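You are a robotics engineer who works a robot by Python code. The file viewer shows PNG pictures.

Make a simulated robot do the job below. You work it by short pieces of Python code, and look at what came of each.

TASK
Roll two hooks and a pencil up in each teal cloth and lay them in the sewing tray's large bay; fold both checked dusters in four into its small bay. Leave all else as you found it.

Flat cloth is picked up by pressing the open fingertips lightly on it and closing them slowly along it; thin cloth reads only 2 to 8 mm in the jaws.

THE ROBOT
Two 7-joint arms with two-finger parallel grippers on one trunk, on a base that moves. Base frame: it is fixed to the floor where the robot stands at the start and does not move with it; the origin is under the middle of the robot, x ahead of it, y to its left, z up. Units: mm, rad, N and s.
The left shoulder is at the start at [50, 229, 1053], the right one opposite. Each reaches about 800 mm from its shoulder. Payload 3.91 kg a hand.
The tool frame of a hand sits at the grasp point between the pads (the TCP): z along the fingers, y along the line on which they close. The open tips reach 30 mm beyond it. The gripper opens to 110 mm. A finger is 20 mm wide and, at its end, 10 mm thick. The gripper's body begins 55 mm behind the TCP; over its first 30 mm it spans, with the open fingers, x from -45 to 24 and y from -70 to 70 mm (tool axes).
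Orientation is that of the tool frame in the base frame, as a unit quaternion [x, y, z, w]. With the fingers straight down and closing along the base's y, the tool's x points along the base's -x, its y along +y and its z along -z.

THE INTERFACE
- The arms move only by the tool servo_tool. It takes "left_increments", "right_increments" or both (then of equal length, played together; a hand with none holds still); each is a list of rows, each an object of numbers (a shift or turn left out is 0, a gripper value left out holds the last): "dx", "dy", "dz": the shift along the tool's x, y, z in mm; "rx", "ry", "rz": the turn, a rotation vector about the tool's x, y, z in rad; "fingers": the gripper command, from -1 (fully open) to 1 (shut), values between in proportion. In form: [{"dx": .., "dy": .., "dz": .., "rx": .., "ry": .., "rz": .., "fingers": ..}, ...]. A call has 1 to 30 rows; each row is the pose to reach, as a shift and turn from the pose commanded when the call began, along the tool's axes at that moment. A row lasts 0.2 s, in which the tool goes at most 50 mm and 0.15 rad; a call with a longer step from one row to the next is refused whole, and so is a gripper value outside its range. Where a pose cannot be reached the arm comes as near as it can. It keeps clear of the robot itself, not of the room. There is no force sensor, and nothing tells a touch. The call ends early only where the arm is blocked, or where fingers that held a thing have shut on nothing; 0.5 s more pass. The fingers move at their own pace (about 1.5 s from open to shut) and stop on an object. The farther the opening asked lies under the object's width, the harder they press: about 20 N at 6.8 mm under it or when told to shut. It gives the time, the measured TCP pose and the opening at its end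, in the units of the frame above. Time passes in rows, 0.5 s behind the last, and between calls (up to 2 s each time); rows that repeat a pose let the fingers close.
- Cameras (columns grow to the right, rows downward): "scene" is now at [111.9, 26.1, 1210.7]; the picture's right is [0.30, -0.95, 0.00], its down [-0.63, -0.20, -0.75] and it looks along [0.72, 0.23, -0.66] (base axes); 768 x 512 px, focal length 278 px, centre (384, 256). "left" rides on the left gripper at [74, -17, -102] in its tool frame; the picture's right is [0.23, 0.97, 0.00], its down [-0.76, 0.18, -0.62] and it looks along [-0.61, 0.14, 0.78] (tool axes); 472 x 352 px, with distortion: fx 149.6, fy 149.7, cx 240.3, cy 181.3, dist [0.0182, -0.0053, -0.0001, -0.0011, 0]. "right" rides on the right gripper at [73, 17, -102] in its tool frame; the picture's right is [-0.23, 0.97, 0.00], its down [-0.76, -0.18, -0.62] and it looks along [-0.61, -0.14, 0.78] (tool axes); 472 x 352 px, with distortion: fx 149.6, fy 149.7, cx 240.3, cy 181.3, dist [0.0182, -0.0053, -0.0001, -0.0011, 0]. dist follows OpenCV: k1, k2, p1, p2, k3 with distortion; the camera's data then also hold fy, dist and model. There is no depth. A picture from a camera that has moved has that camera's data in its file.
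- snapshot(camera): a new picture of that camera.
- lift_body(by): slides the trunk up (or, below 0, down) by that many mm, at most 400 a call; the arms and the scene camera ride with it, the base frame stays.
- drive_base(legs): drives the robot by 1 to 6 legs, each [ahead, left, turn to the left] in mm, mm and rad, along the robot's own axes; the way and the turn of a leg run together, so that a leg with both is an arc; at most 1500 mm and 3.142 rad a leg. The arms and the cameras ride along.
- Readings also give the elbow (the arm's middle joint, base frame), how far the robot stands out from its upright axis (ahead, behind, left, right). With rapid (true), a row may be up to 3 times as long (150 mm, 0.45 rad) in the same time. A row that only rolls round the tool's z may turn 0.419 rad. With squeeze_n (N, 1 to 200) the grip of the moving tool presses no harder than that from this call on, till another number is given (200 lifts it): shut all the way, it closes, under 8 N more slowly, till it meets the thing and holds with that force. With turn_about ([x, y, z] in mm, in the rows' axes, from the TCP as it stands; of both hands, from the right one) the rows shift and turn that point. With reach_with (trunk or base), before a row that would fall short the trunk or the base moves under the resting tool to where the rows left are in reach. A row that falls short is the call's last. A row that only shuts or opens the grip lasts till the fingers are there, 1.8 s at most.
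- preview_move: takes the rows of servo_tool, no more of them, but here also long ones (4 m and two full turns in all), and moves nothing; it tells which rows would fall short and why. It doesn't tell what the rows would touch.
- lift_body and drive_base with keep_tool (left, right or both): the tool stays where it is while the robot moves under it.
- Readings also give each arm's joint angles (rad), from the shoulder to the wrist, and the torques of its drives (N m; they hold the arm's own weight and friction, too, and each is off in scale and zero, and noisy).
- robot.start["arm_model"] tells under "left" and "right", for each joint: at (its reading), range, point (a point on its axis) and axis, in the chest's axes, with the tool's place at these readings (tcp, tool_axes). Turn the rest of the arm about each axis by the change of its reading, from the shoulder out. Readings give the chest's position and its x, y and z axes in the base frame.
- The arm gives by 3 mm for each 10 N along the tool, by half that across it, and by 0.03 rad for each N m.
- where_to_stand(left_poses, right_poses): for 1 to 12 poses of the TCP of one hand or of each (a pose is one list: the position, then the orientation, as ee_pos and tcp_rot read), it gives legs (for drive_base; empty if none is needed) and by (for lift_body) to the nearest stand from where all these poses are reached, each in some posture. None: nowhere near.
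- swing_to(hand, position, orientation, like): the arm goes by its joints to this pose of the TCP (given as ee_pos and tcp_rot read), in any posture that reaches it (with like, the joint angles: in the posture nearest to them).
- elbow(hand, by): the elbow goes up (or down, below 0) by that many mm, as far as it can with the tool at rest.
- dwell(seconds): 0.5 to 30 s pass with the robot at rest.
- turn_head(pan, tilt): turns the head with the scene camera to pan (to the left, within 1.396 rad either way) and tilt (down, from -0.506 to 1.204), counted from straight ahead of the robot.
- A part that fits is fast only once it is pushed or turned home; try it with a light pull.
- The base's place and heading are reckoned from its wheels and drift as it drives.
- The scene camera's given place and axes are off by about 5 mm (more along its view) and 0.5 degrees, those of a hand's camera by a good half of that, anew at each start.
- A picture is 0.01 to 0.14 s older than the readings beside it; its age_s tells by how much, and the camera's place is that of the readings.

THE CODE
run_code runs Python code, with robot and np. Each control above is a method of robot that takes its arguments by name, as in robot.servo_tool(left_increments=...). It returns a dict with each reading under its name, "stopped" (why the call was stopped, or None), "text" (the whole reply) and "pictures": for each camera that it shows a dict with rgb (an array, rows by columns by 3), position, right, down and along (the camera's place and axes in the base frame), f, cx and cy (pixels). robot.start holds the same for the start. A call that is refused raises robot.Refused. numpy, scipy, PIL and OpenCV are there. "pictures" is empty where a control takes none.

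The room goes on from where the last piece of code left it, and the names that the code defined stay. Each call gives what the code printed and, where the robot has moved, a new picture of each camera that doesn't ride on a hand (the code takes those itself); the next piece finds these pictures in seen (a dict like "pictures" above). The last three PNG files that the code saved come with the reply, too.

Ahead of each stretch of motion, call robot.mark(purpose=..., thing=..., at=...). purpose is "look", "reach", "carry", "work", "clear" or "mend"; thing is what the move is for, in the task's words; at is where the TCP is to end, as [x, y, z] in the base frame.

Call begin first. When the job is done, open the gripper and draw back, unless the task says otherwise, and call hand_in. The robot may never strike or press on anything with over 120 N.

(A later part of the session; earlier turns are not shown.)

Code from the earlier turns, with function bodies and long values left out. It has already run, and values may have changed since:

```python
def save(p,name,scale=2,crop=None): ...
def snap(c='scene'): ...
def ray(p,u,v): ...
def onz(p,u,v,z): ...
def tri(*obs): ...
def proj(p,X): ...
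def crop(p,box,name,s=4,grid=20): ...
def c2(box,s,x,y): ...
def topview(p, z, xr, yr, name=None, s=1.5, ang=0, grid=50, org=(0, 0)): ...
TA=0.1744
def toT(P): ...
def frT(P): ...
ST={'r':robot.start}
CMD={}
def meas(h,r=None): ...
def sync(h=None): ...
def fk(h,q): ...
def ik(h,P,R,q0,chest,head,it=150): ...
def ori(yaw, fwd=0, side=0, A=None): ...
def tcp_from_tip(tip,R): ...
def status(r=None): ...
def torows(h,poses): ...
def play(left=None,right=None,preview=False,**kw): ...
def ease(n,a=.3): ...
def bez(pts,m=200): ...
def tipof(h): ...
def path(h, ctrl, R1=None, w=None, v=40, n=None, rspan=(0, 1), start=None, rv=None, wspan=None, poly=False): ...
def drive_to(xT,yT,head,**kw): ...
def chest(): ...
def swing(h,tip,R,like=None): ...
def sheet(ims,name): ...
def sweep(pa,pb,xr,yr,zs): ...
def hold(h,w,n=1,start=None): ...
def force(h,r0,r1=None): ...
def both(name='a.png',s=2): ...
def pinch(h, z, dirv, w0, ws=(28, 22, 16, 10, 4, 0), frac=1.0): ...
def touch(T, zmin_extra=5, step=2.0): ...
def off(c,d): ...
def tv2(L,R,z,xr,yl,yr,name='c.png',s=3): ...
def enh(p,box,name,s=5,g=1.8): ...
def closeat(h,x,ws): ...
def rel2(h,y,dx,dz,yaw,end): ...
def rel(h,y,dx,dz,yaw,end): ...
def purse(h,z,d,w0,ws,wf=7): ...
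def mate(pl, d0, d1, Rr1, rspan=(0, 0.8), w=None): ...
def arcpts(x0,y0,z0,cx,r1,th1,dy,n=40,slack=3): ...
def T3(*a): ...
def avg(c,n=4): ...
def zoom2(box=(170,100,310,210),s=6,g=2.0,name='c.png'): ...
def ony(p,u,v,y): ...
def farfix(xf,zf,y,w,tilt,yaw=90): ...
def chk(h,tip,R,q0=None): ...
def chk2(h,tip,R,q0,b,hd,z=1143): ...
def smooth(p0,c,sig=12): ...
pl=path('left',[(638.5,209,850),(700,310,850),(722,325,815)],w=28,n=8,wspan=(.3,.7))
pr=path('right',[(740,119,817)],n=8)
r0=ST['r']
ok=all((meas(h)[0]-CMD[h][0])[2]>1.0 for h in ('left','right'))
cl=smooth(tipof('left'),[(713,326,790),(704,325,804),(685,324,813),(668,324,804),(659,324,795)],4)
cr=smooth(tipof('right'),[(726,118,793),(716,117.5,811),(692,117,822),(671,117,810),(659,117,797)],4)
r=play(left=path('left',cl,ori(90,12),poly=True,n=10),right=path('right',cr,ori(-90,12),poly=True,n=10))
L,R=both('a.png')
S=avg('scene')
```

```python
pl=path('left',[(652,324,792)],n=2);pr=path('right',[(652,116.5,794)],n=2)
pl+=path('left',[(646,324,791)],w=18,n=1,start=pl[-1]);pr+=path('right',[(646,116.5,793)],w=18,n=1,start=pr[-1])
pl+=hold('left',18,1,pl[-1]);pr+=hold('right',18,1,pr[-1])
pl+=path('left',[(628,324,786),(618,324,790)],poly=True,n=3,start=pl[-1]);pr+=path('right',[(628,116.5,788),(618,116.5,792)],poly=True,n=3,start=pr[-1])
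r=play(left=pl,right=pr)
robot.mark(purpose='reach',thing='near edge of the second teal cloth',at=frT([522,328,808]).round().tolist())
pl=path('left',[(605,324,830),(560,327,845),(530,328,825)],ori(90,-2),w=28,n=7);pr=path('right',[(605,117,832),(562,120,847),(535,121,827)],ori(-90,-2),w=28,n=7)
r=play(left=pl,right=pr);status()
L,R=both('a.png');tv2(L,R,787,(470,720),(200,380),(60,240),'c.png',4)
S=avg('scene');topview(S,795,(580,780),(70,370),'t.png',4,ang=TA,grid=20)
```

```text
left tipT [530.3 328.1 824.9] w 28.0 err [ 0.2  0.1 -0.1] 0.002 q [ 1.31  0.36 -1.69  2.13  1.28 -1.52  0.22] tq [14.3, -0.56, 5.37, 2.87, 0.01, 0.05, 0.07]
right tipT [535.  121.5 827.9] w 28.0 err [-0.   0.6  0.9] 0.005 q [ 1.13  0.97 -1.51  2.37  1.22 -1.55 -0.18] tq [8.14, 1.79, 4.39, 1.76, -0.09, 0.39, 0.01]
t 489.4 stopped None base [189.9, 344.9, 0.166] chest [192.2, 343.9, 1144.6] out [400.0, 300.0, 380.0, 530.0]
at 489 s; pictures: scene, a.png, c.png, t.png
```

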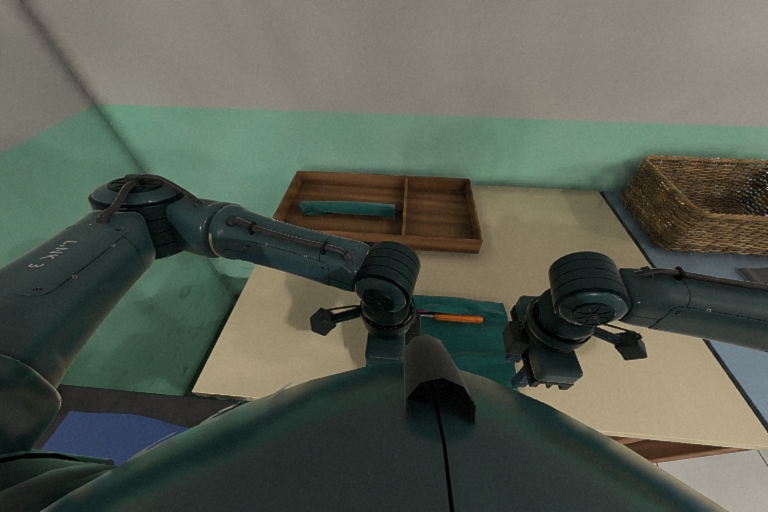

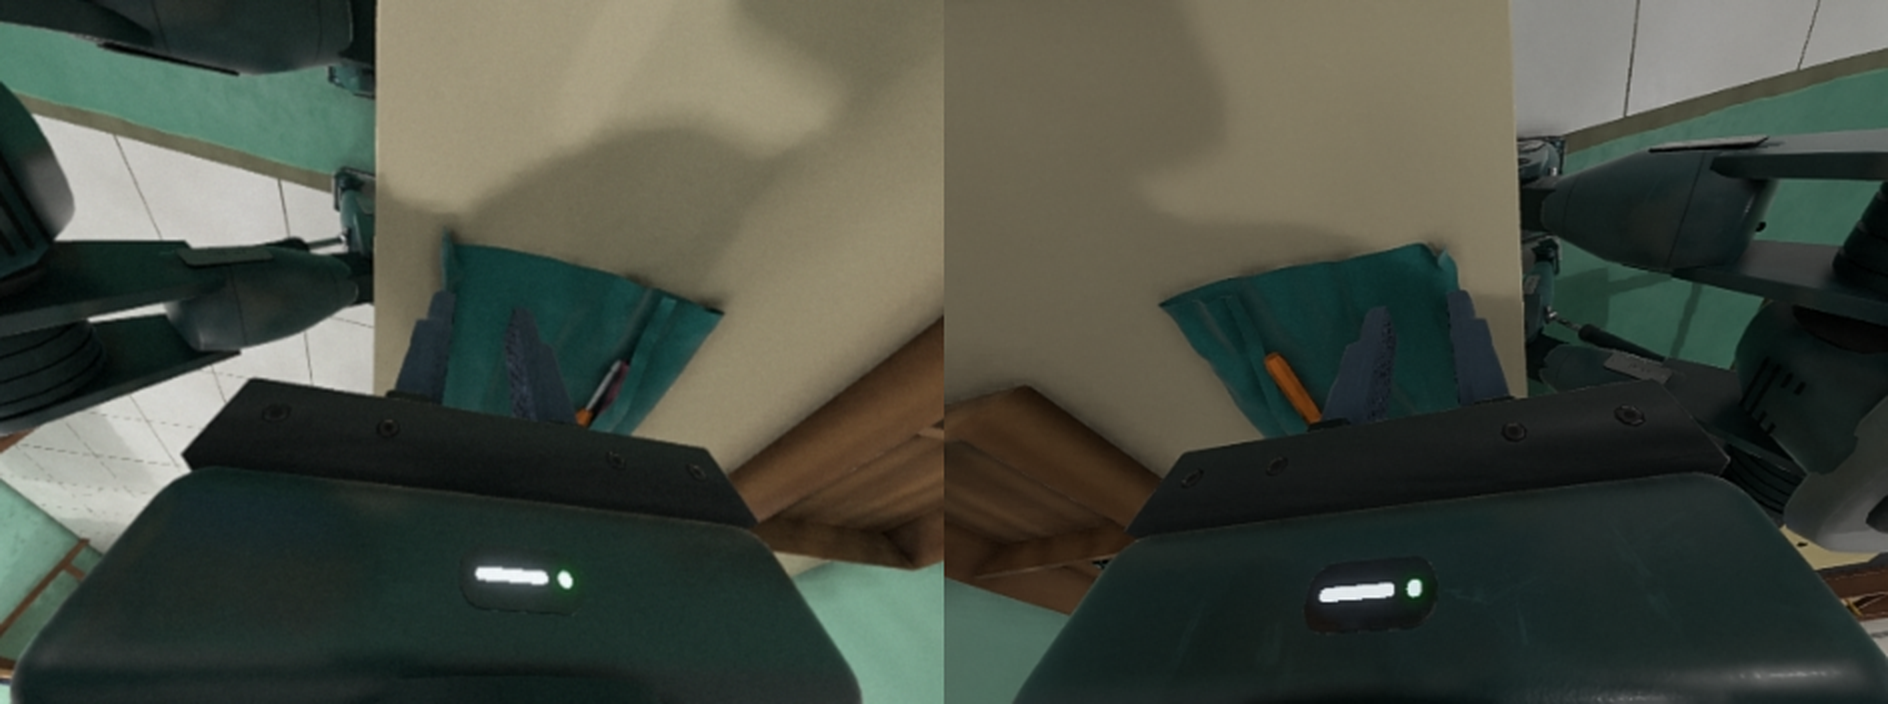

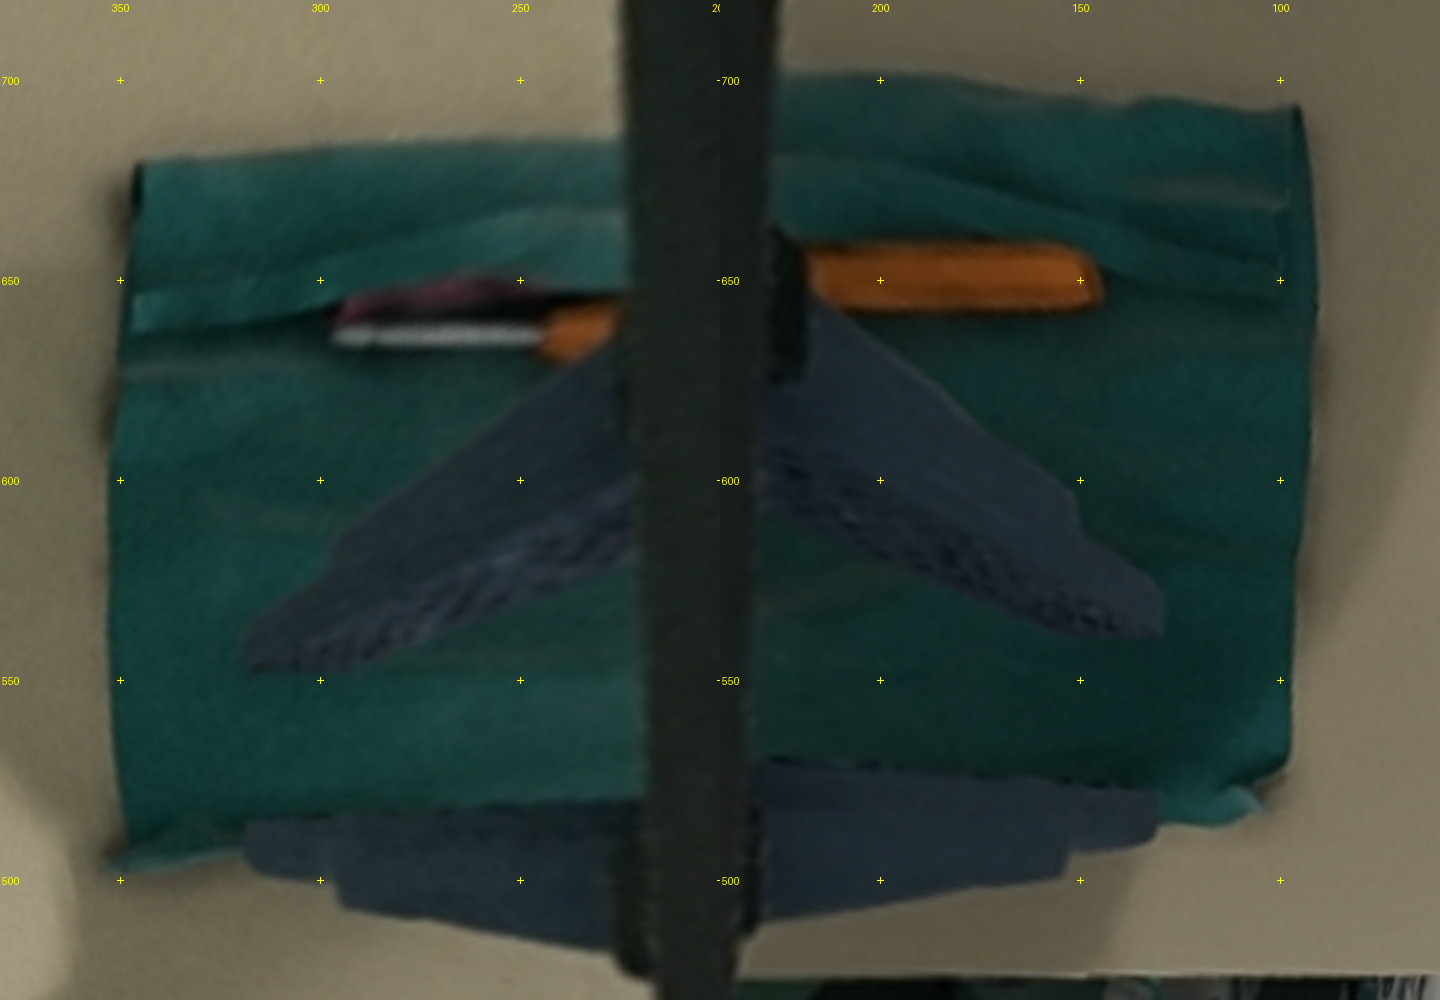

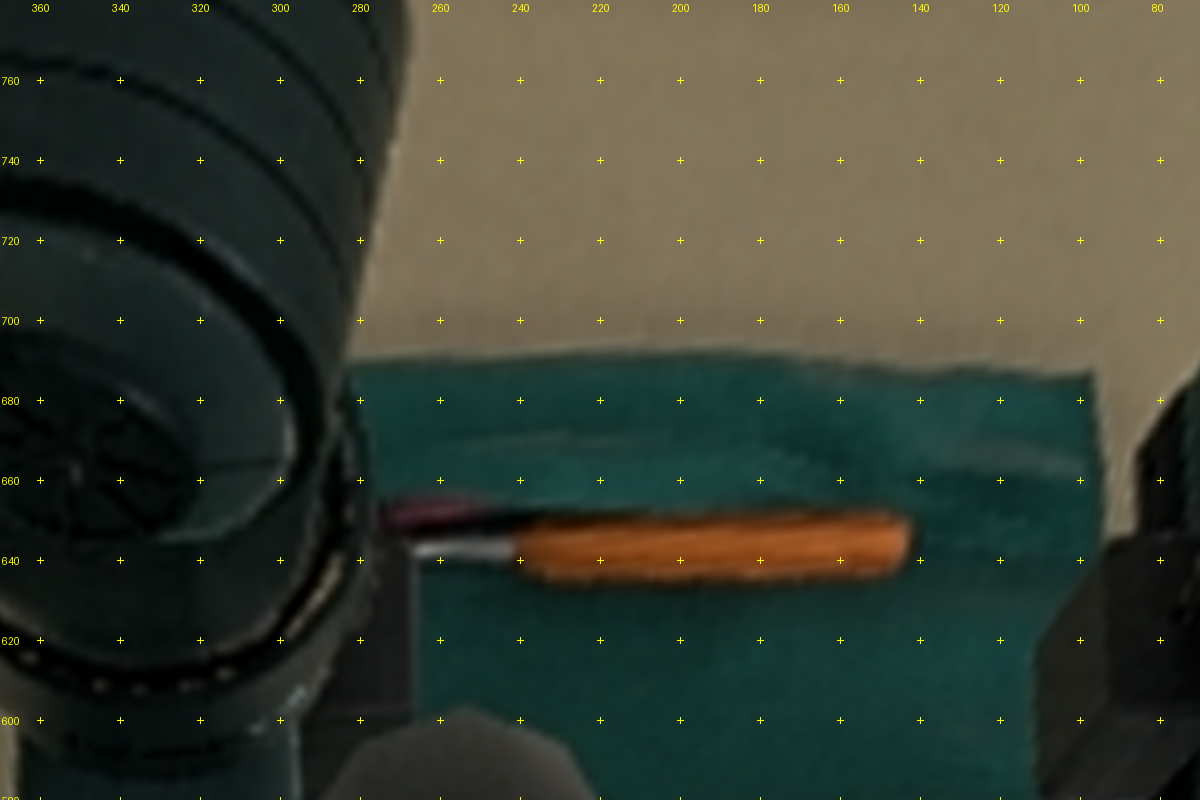

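```python
r0=ST['r'];r=play(left=path('left',[(513,330,812),(511,331,800),(511,331,778.4)],ori(90,0),n=5),right=path('right',[(520,120,814),(518,120,802),(518,120,780.4)],ori(-90,0),n=5));status();print(force('left',r0),force('right',r0))
L,R=zoom2((175,100,305,200),7,2.2)
```

```text
left tipT [511.7 330.1 780.3] w 27.8 err [ 0.5 -0.9  1.9] 0.006 q [ 1.22  0.35 -1.8   2.14  1.1  -1.48  0.29] tq [11.29, -0.91, 3.3, 1.96, -0.18, 0.29, 0.11]
right tipT [517.8 120.8 781.6] w 28.0 err [-0.1  0.9  1.2] 0.005 q [ 1.02  0.98 -1.59  2.37  1.01 -1.47 -0.15] tq [6.28, 2.11, 3.24, 2.4, -0.02, 0.43, 0.02]
t 491.0 stopped None base [189.9, 344.9, 0.166] chest [191.5, 343.9, 1144.5] out [400.0, 300.0, 380.0, 540.0]
[ 0.1 -1.5 -9.9] [-0.9  0.3 -3.6]
at 491 s; pictures: scene, c.png
```

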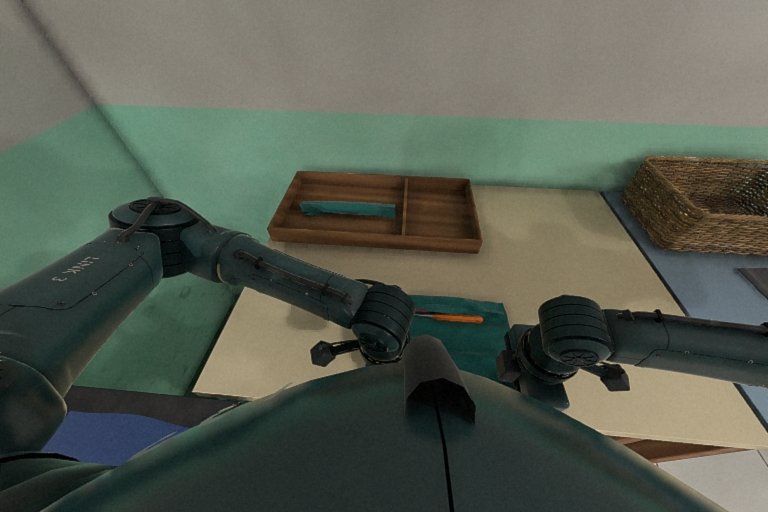

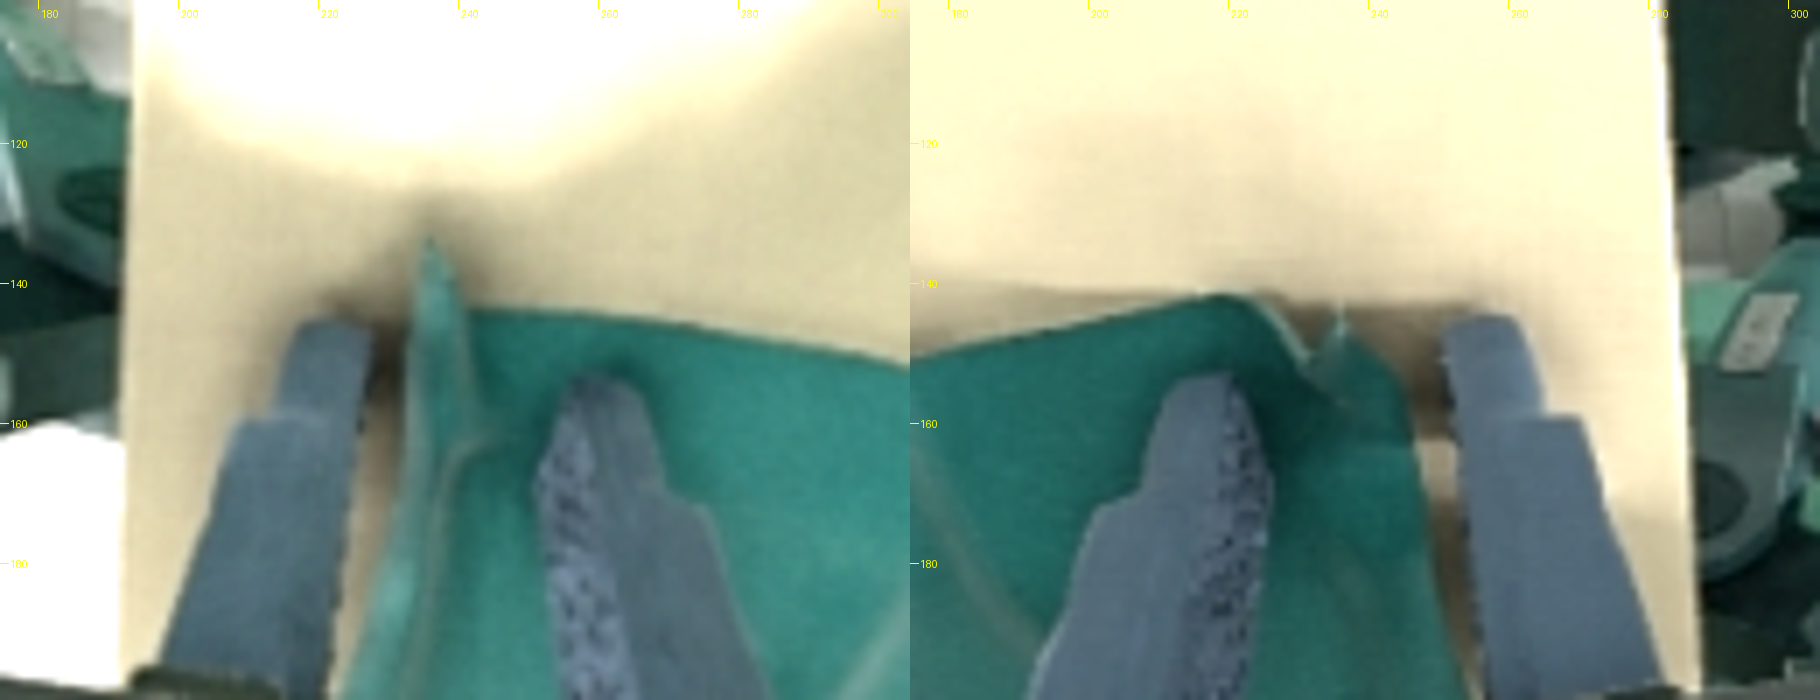

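```python
r=play(left=pinch('left',778.3,(1,0,0),27.8,ws=(21,14,8,3,0)),right=pinch('right',779.8,(1,0,0),28,ws=(21,14,8,3,0)));status()
L,R=zoom2((175,100,305,200),7,2.2)
```

```text
left tipT [523.1 329.9 780.4] w 2.2 err [-0.3 -1.   2.1] 0.005 q [ 1.23  0.36 -1.78  2.11  1.12 -1.46  0.25] tq [11.68, 0.68, 2.95, 1.36, -0.27, -0.16, 0.08]
right tipT [530.2 120.7 781.7] w 2.0 err [-0.4  0.8  1.9] 0.006 q [ 1.03  0.96 -1.58  2.33  1.03 -1.46 -0.18] tq [6.56, 1.5, 2.97, 1.91, -0.32, 0.42, 0.12]
t 492.5 stopped None base [189.9, 344.9, 0.166] chest [191.3, 343.8, 1144.3] out [390.0, 300.0, 380.0, 530.0]
at 493 s; pictures: scene, c.png
```

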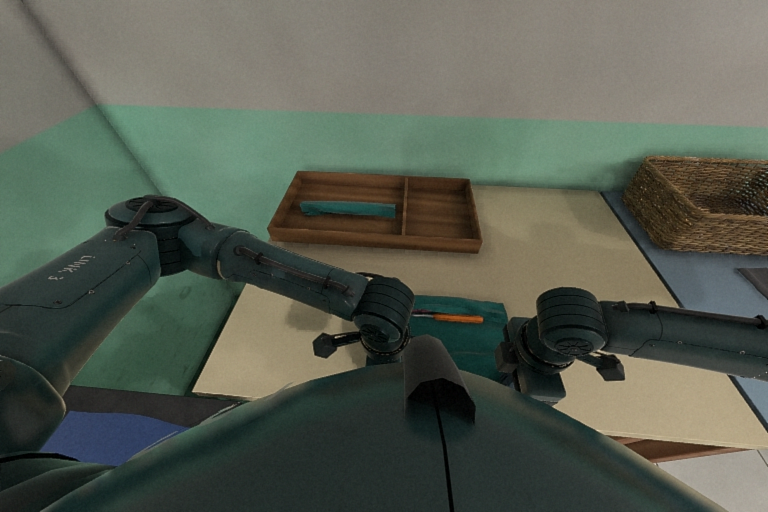

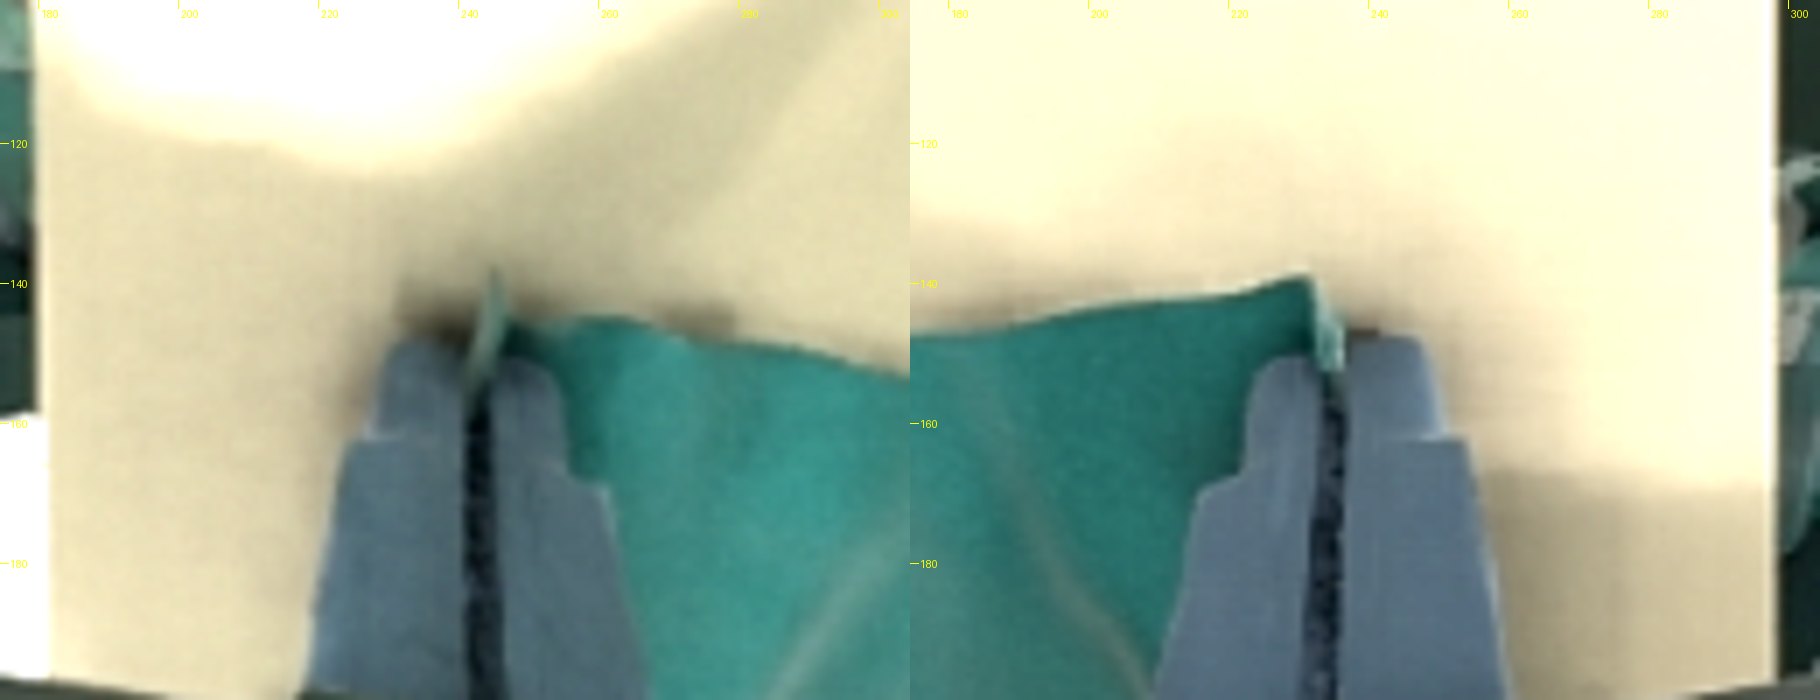

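```python
robot.mark(purpose='work',thing='roll the second teal cloth over the hooks and pencil',at=frT([738,326,817]).round().tolist())
def arc2(x0,y1,z0,cx,r1,th1,slack=4,n=40):
    out=[];r0=cx-x0
    for th in np.linspace(177,th1,n):
        u=(180-th)/180;r=r0+(r1-r0)*u-slack*min(1,u*8)
        out.append((cx+r*np.cos(np.radians(th)),y1,z0+min(1,u*4)*4+r*np.sin(np.radians(th))))
    return out
cl=arc2(523.5,326,780,633,98,12);cr=arc2(530.5,120,782,641,98,12)
print(np.round(cl[-1]),np.round(cr[-1]))
r=play(left=path('left',cl,ori(90,-12),poly=True,n=18),right=path('right',cr,ori(-90,-12),poly=True,n=18));status()
L,R=both('a.png');tv2(L,R,788,(590,790),(200,380),(60,240),'c.png',4)
```

```text
[726. 326. 804.] [734. 120. 806.]
left tipT [726.4 326.1 802.8] w 2.0 err [ 0.5  0.2 -0.8] 0.009 q [ 1.32  0.18 -1.59  1.18  1.54 -1.52 -0.57] tq [20.31, -1.82, 5.6, 1.77, 0.09, -0.15, 0.09]
right tipT [733.8 120.6 806. ] w 2.0 err [-0.   0.6  0.3] 0.003 q [ 1.24  0.57 -1.45  1.36  1.46 -1.61 -0.79] tq [14.9, 0.21, 6.28, 1.58, 0.03, 0.25, 0.08]
t 496.6 stopped None base [189.9, 344.9, 0.166] chest [192.1, 344.0, 1143.9] out [580.0, 300.0, 330.0, 450.0]
at 497 s; pictures: scene, a.png, c.png
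```

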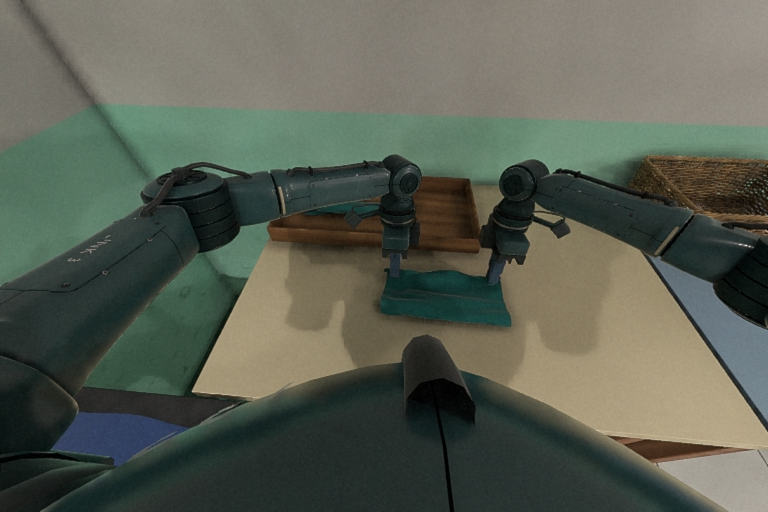

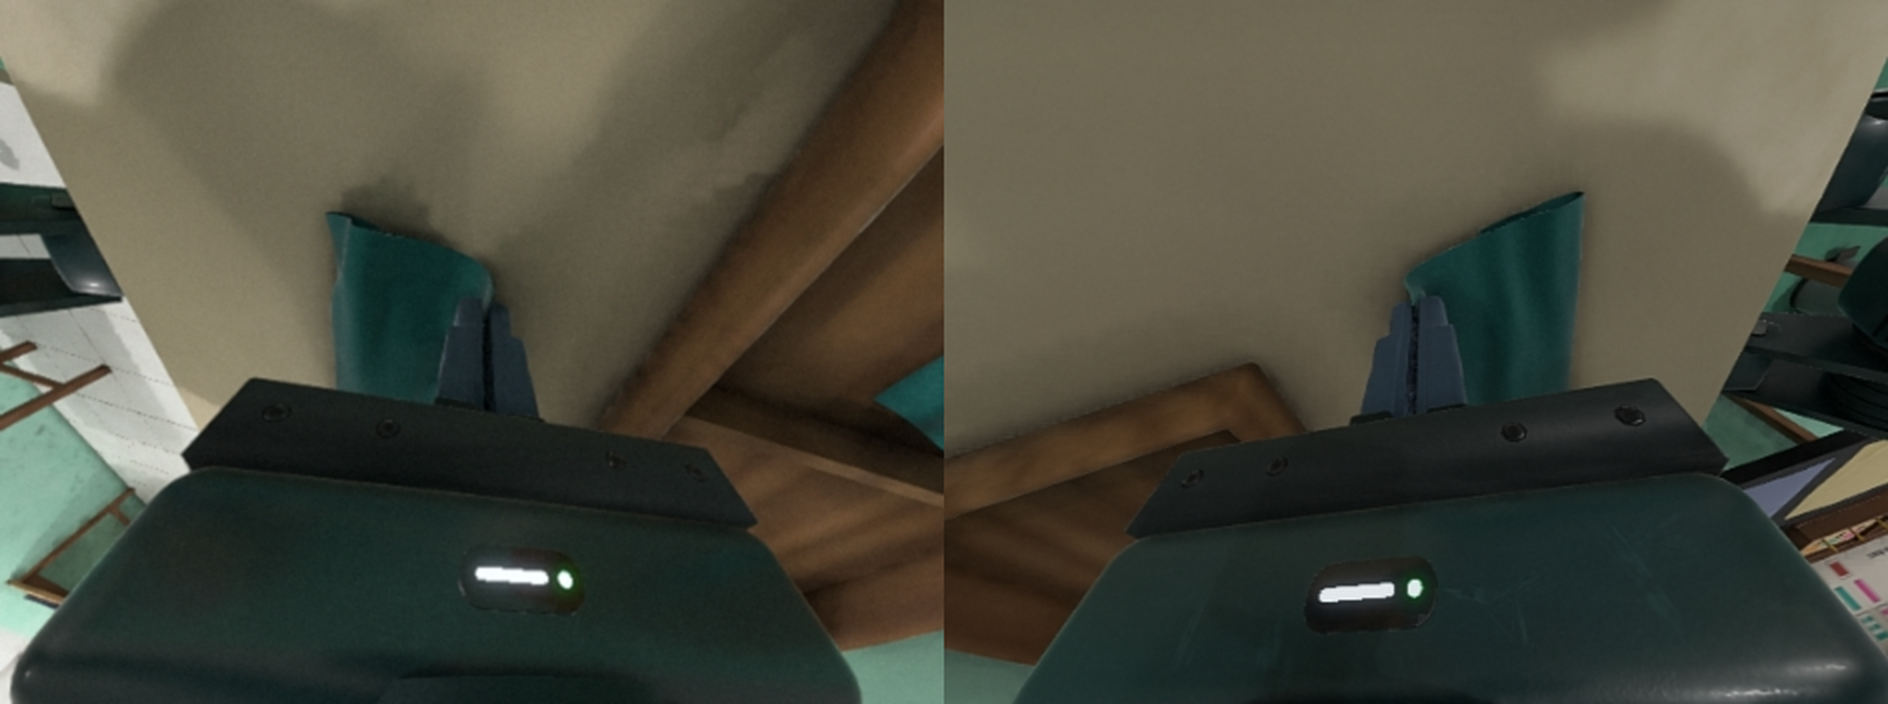

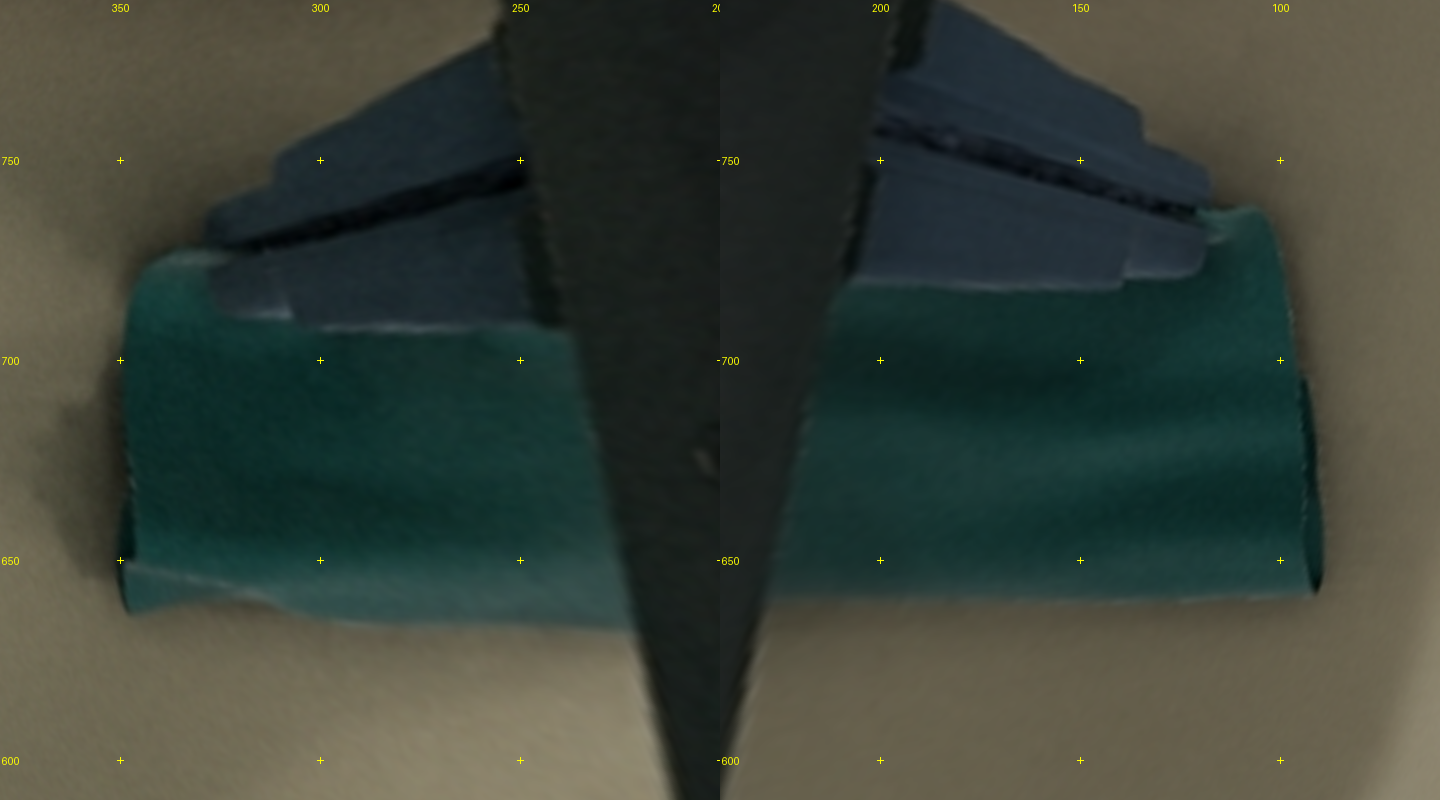

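```python
r=play(left=path('left',[(734,326,799),(739,326,790)],n=4),right=path('right',[(743,119.5,801),(750,119.5,792)],n=4));status()
L,R=both('a.png');tv2(L,R,788,(590,790),(200,380),(60,240),'c.png',4)
```

```text
left tipT [739.3 326.1 789.5] w 2.0 err [ 0.4  0.2 -0.5] 0.004 q [ 1.3   0.14 -1.59  1.06  1.54 -1.52 -0.64] tq [20.73, -1.38, 5.01, 1.69, 0.02, -0.08, 0.17]
right tipT [750.  119.5 791.9] w 2.0 err [-0.1  0.  -0. ] 0.003 q [ 1.23  0.52 -1.45  1.25  1.45 -1.59 -0.86] tq [15.07, -0.25, 5.36, 1.68, -0.01, 0.27, 0.02]
t 497.7 stopped None base [189.9, 344.9, 0.166] chest [192.2, 344.0, 1143.9] out [600.0, 300.0, 320.0, 440.0]
at 498 s; pictures: scene, a.png, c.png
```

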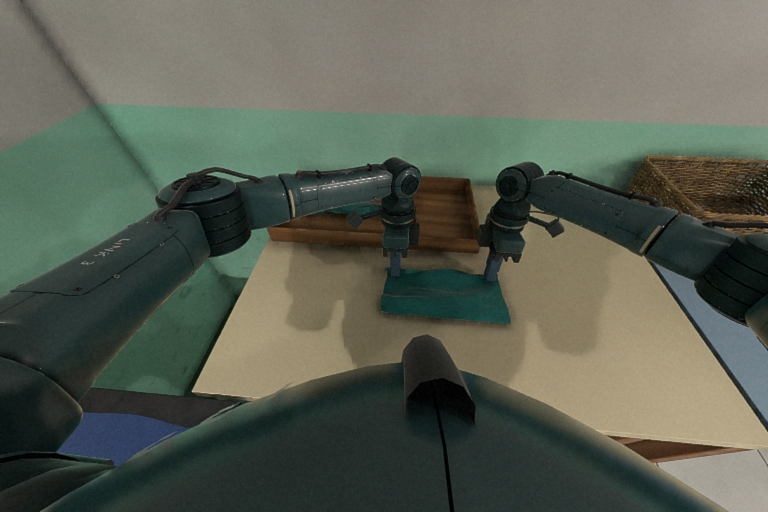

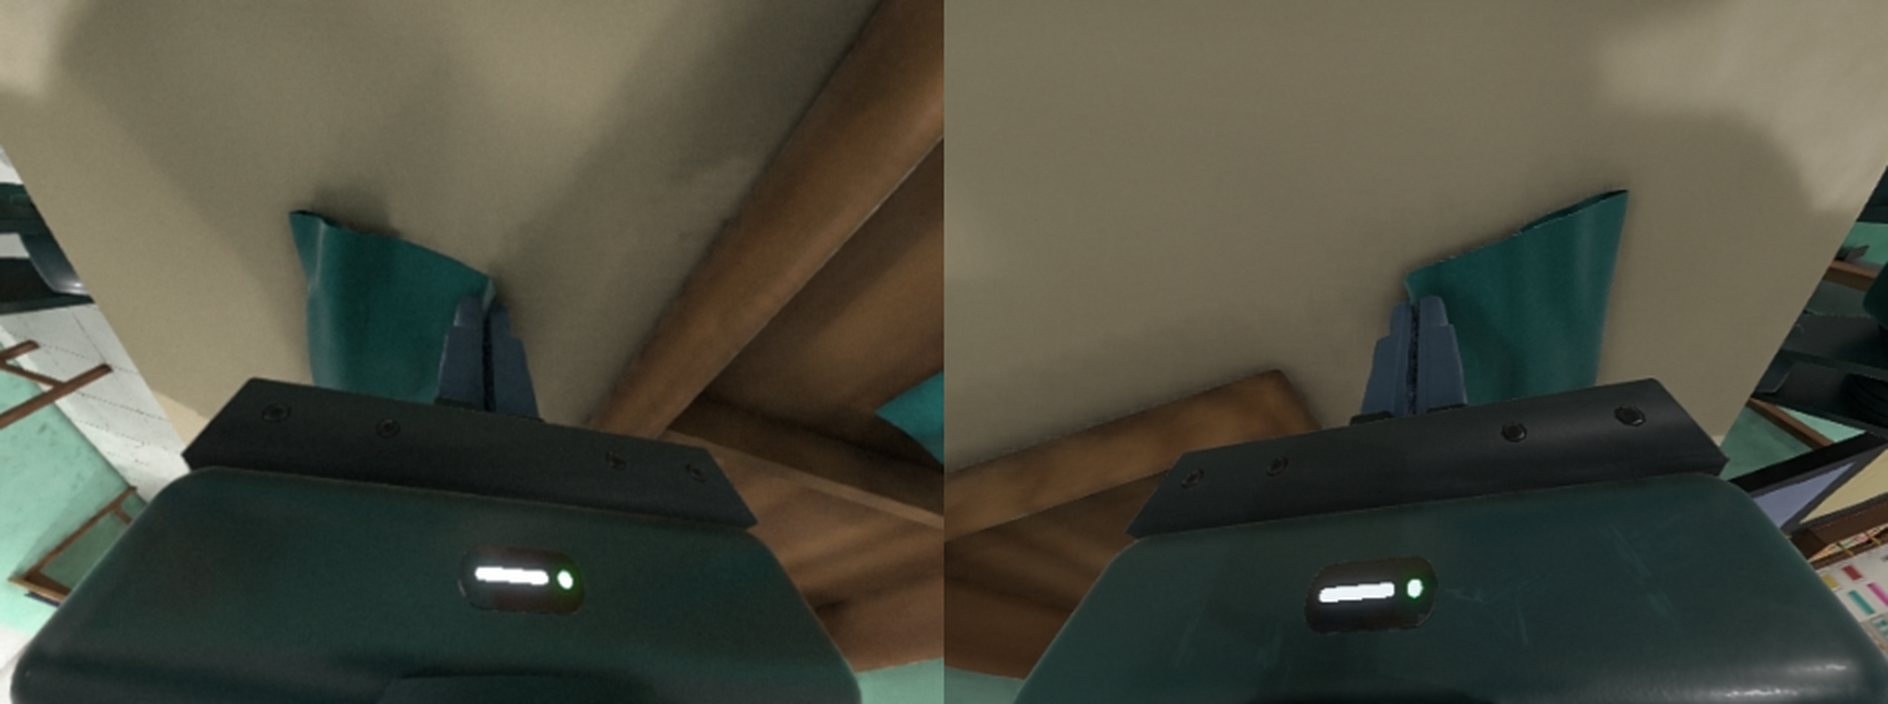

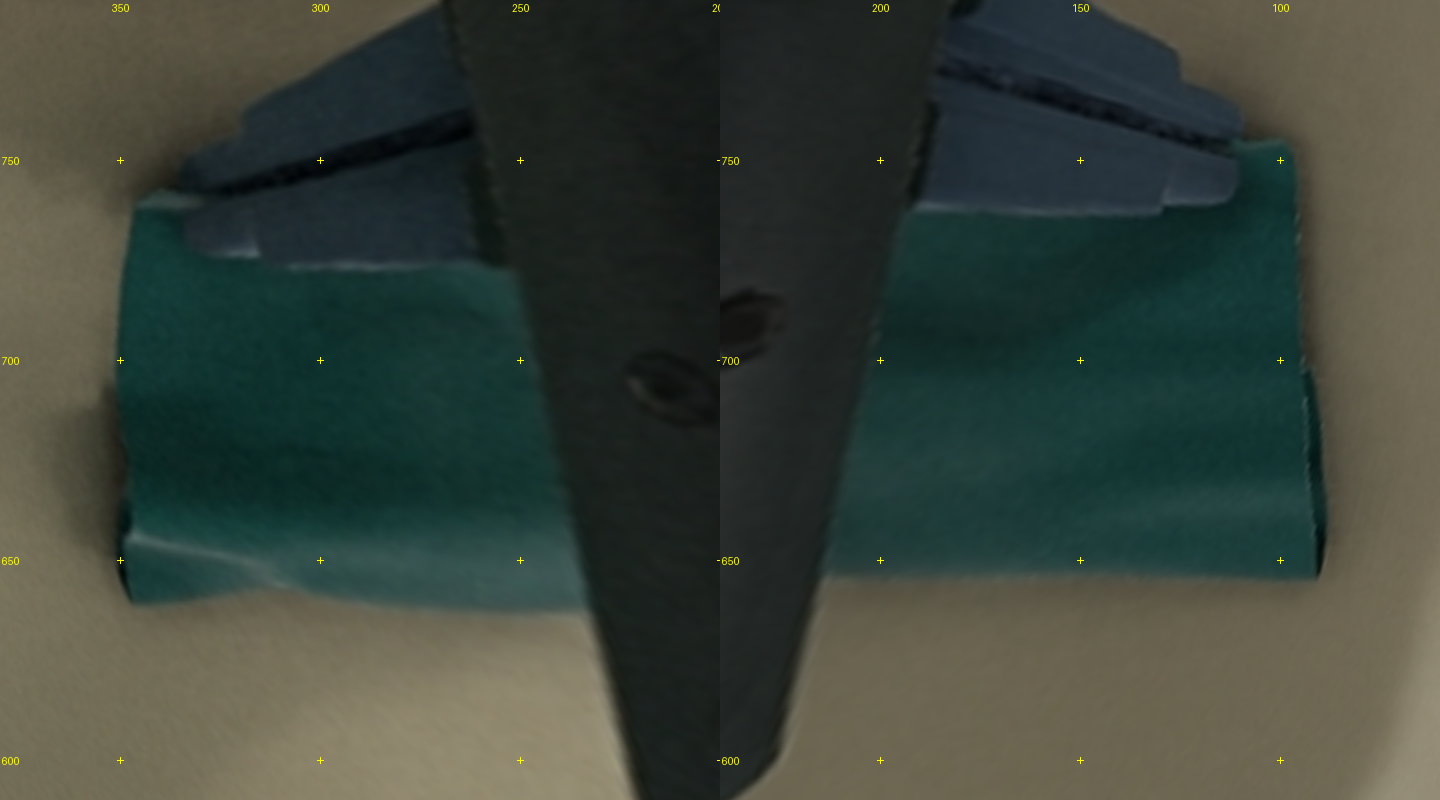

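```python
pl=path('left',[(747,326,785)],n=3);pr=path('right',[(760,119.5,787)],n=3)
r=play(left=pl,right=pr)
L,R=both('a.png');tv2(L,R,788,(590,790),(200,380),(60,240),'c.png',4)
for yl,yr in ((180,180),(0,0)):
    pl=path('left',[(765,326,830),(700,340,850),(665,345,825)],ori(yl,0),w=30,n=16);pr=path('right',[(778,119,832),(710,100,852),(675,94,827)],ori(yr,0),w=30,n=16)
    print(yl,yr);play(left=pl,right=pr,preview=True)
```

```text
180 180
every row is in reach
0 0
every row is in reach
at 499 s; pictures: scene, a.png, c.png
```

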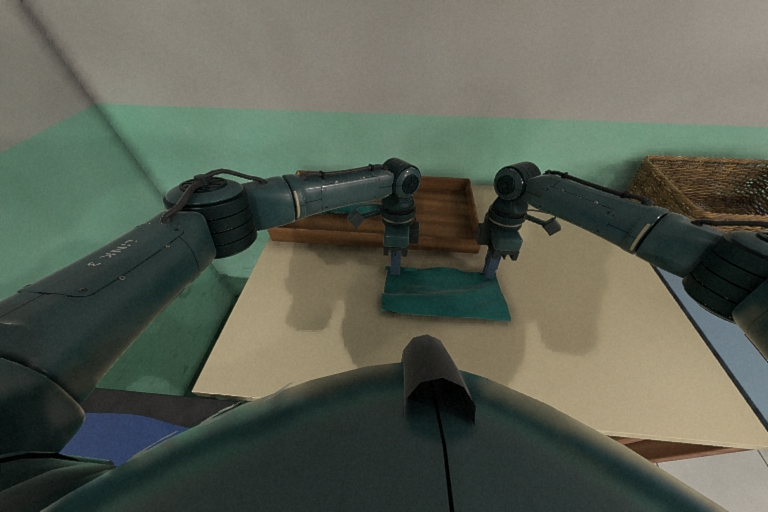

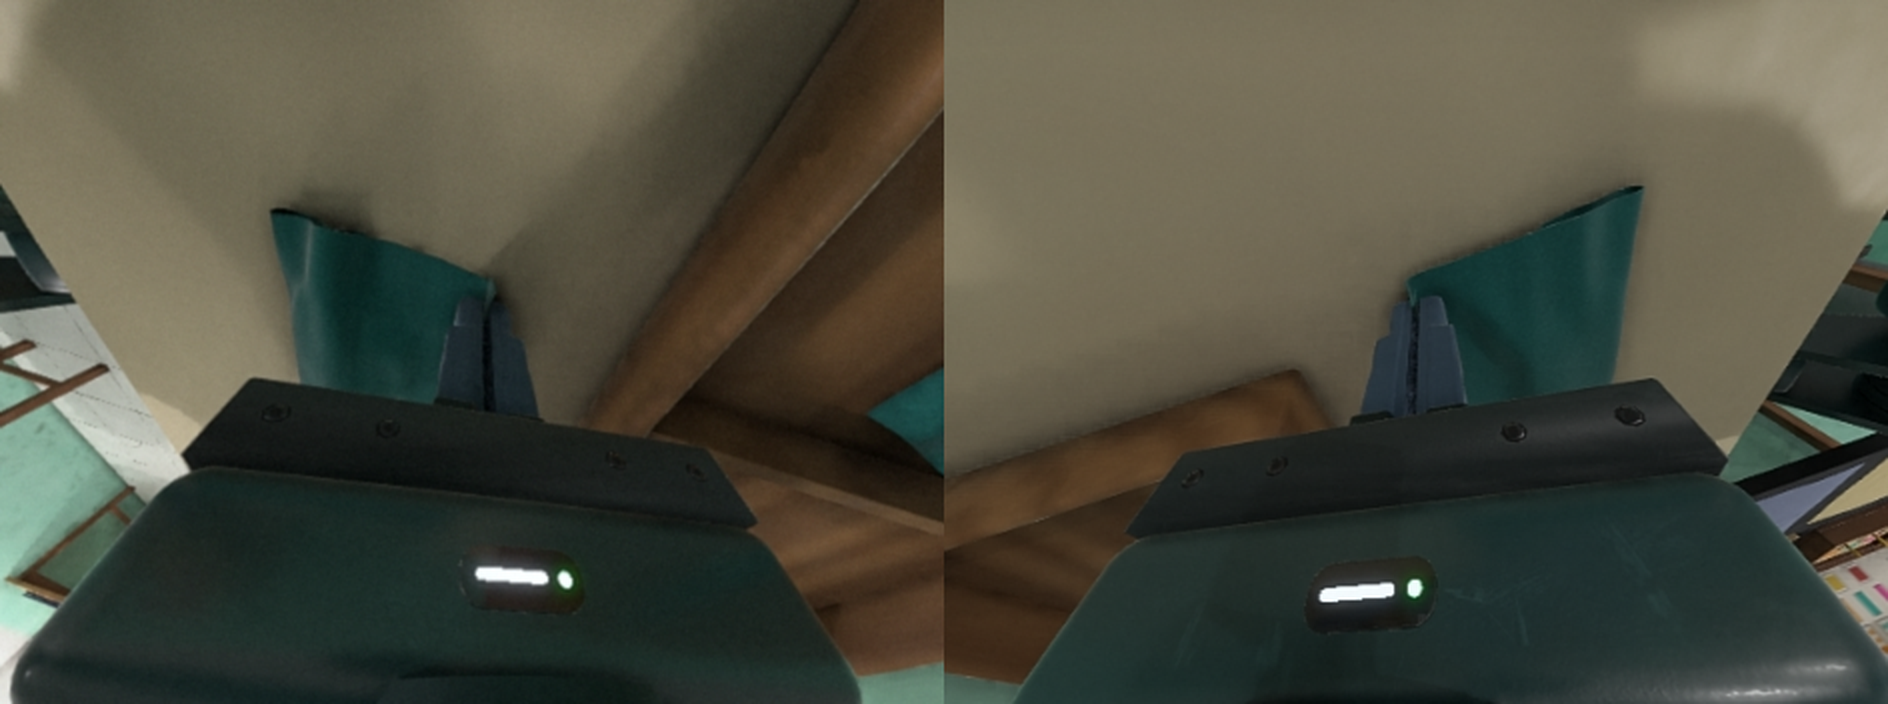

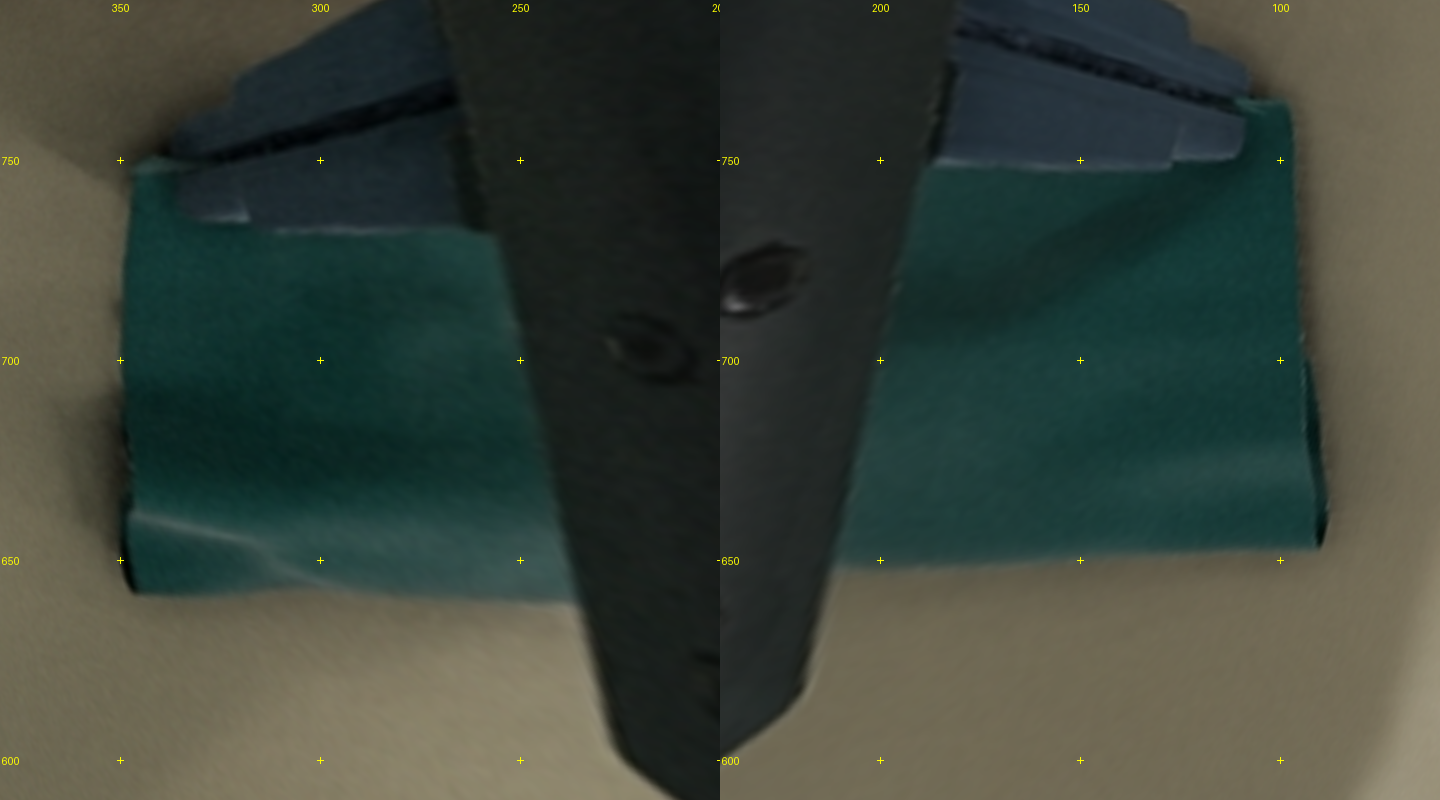

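```python
pl=path('left',[(755,326,784)],w=18,n=1);pr=path('right',[(768,119.5,786)],w=18,n=1)
pl+=hold('left',18,1,pl[-1]);pr+=hold('right',18,1,pr[-1])
pl+=path('left',[(775,326,783),(783,326,787)],poly=True,n=3,start=pl[-1]);pr+=path('right',[(788,119.5,785),(795,119.5,789)],poly=True,n=3,start=pr[-1])
r=play(left=pl,right=pr)
robot.mark(purpose='reach',thing='both ends of the second roll',at=frT([666,346,808]).round().tolist())
pl=path('left',[(780,326,845),(700,340,860),(666,346,818)],ori(180,0),w=32,n=16,rspan=(.1,1));pr=path('right',[(790,119,847),(712,100,862),(677,93,820)],ori(180,0),w=32,n=16,rspan=(.1,1))
r=play(left=pl,right=pr);status()
L,R=both('a.png');tv2(L,R,787,(600,800),(250,400),(40,190),'c.png',5)
```

```text
left tipT [666.7 345.4 816.9] w 32.0 err [ 0.7 -0.5 -1.1] 0.004 q [ 1.33  0.39 -1.62  1.73  1.32 -1.47  1.36] tq [17.66, -0.31, 6.26, 1.64, 0.11, 0.11, 0.08]
right tipT [676.9  93.9 820.6] w 32.0 err [-0.   1.   0.6] 0.003 q [ 1.16  0.86 -1.39  1.87  1.28 -1.53  0.99] tq [11.9, 1.72, 6.13, 1.39, 0.03, 0.28, -0.07]
t 503.7 stopped None base [189.9, 344.9, 0.166] chest [192.1, 344.0, 1143.5] out [480.0, 300.0, 380.0, 520.0]
at 504 s; pictures: scene, a.png, c.png
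```

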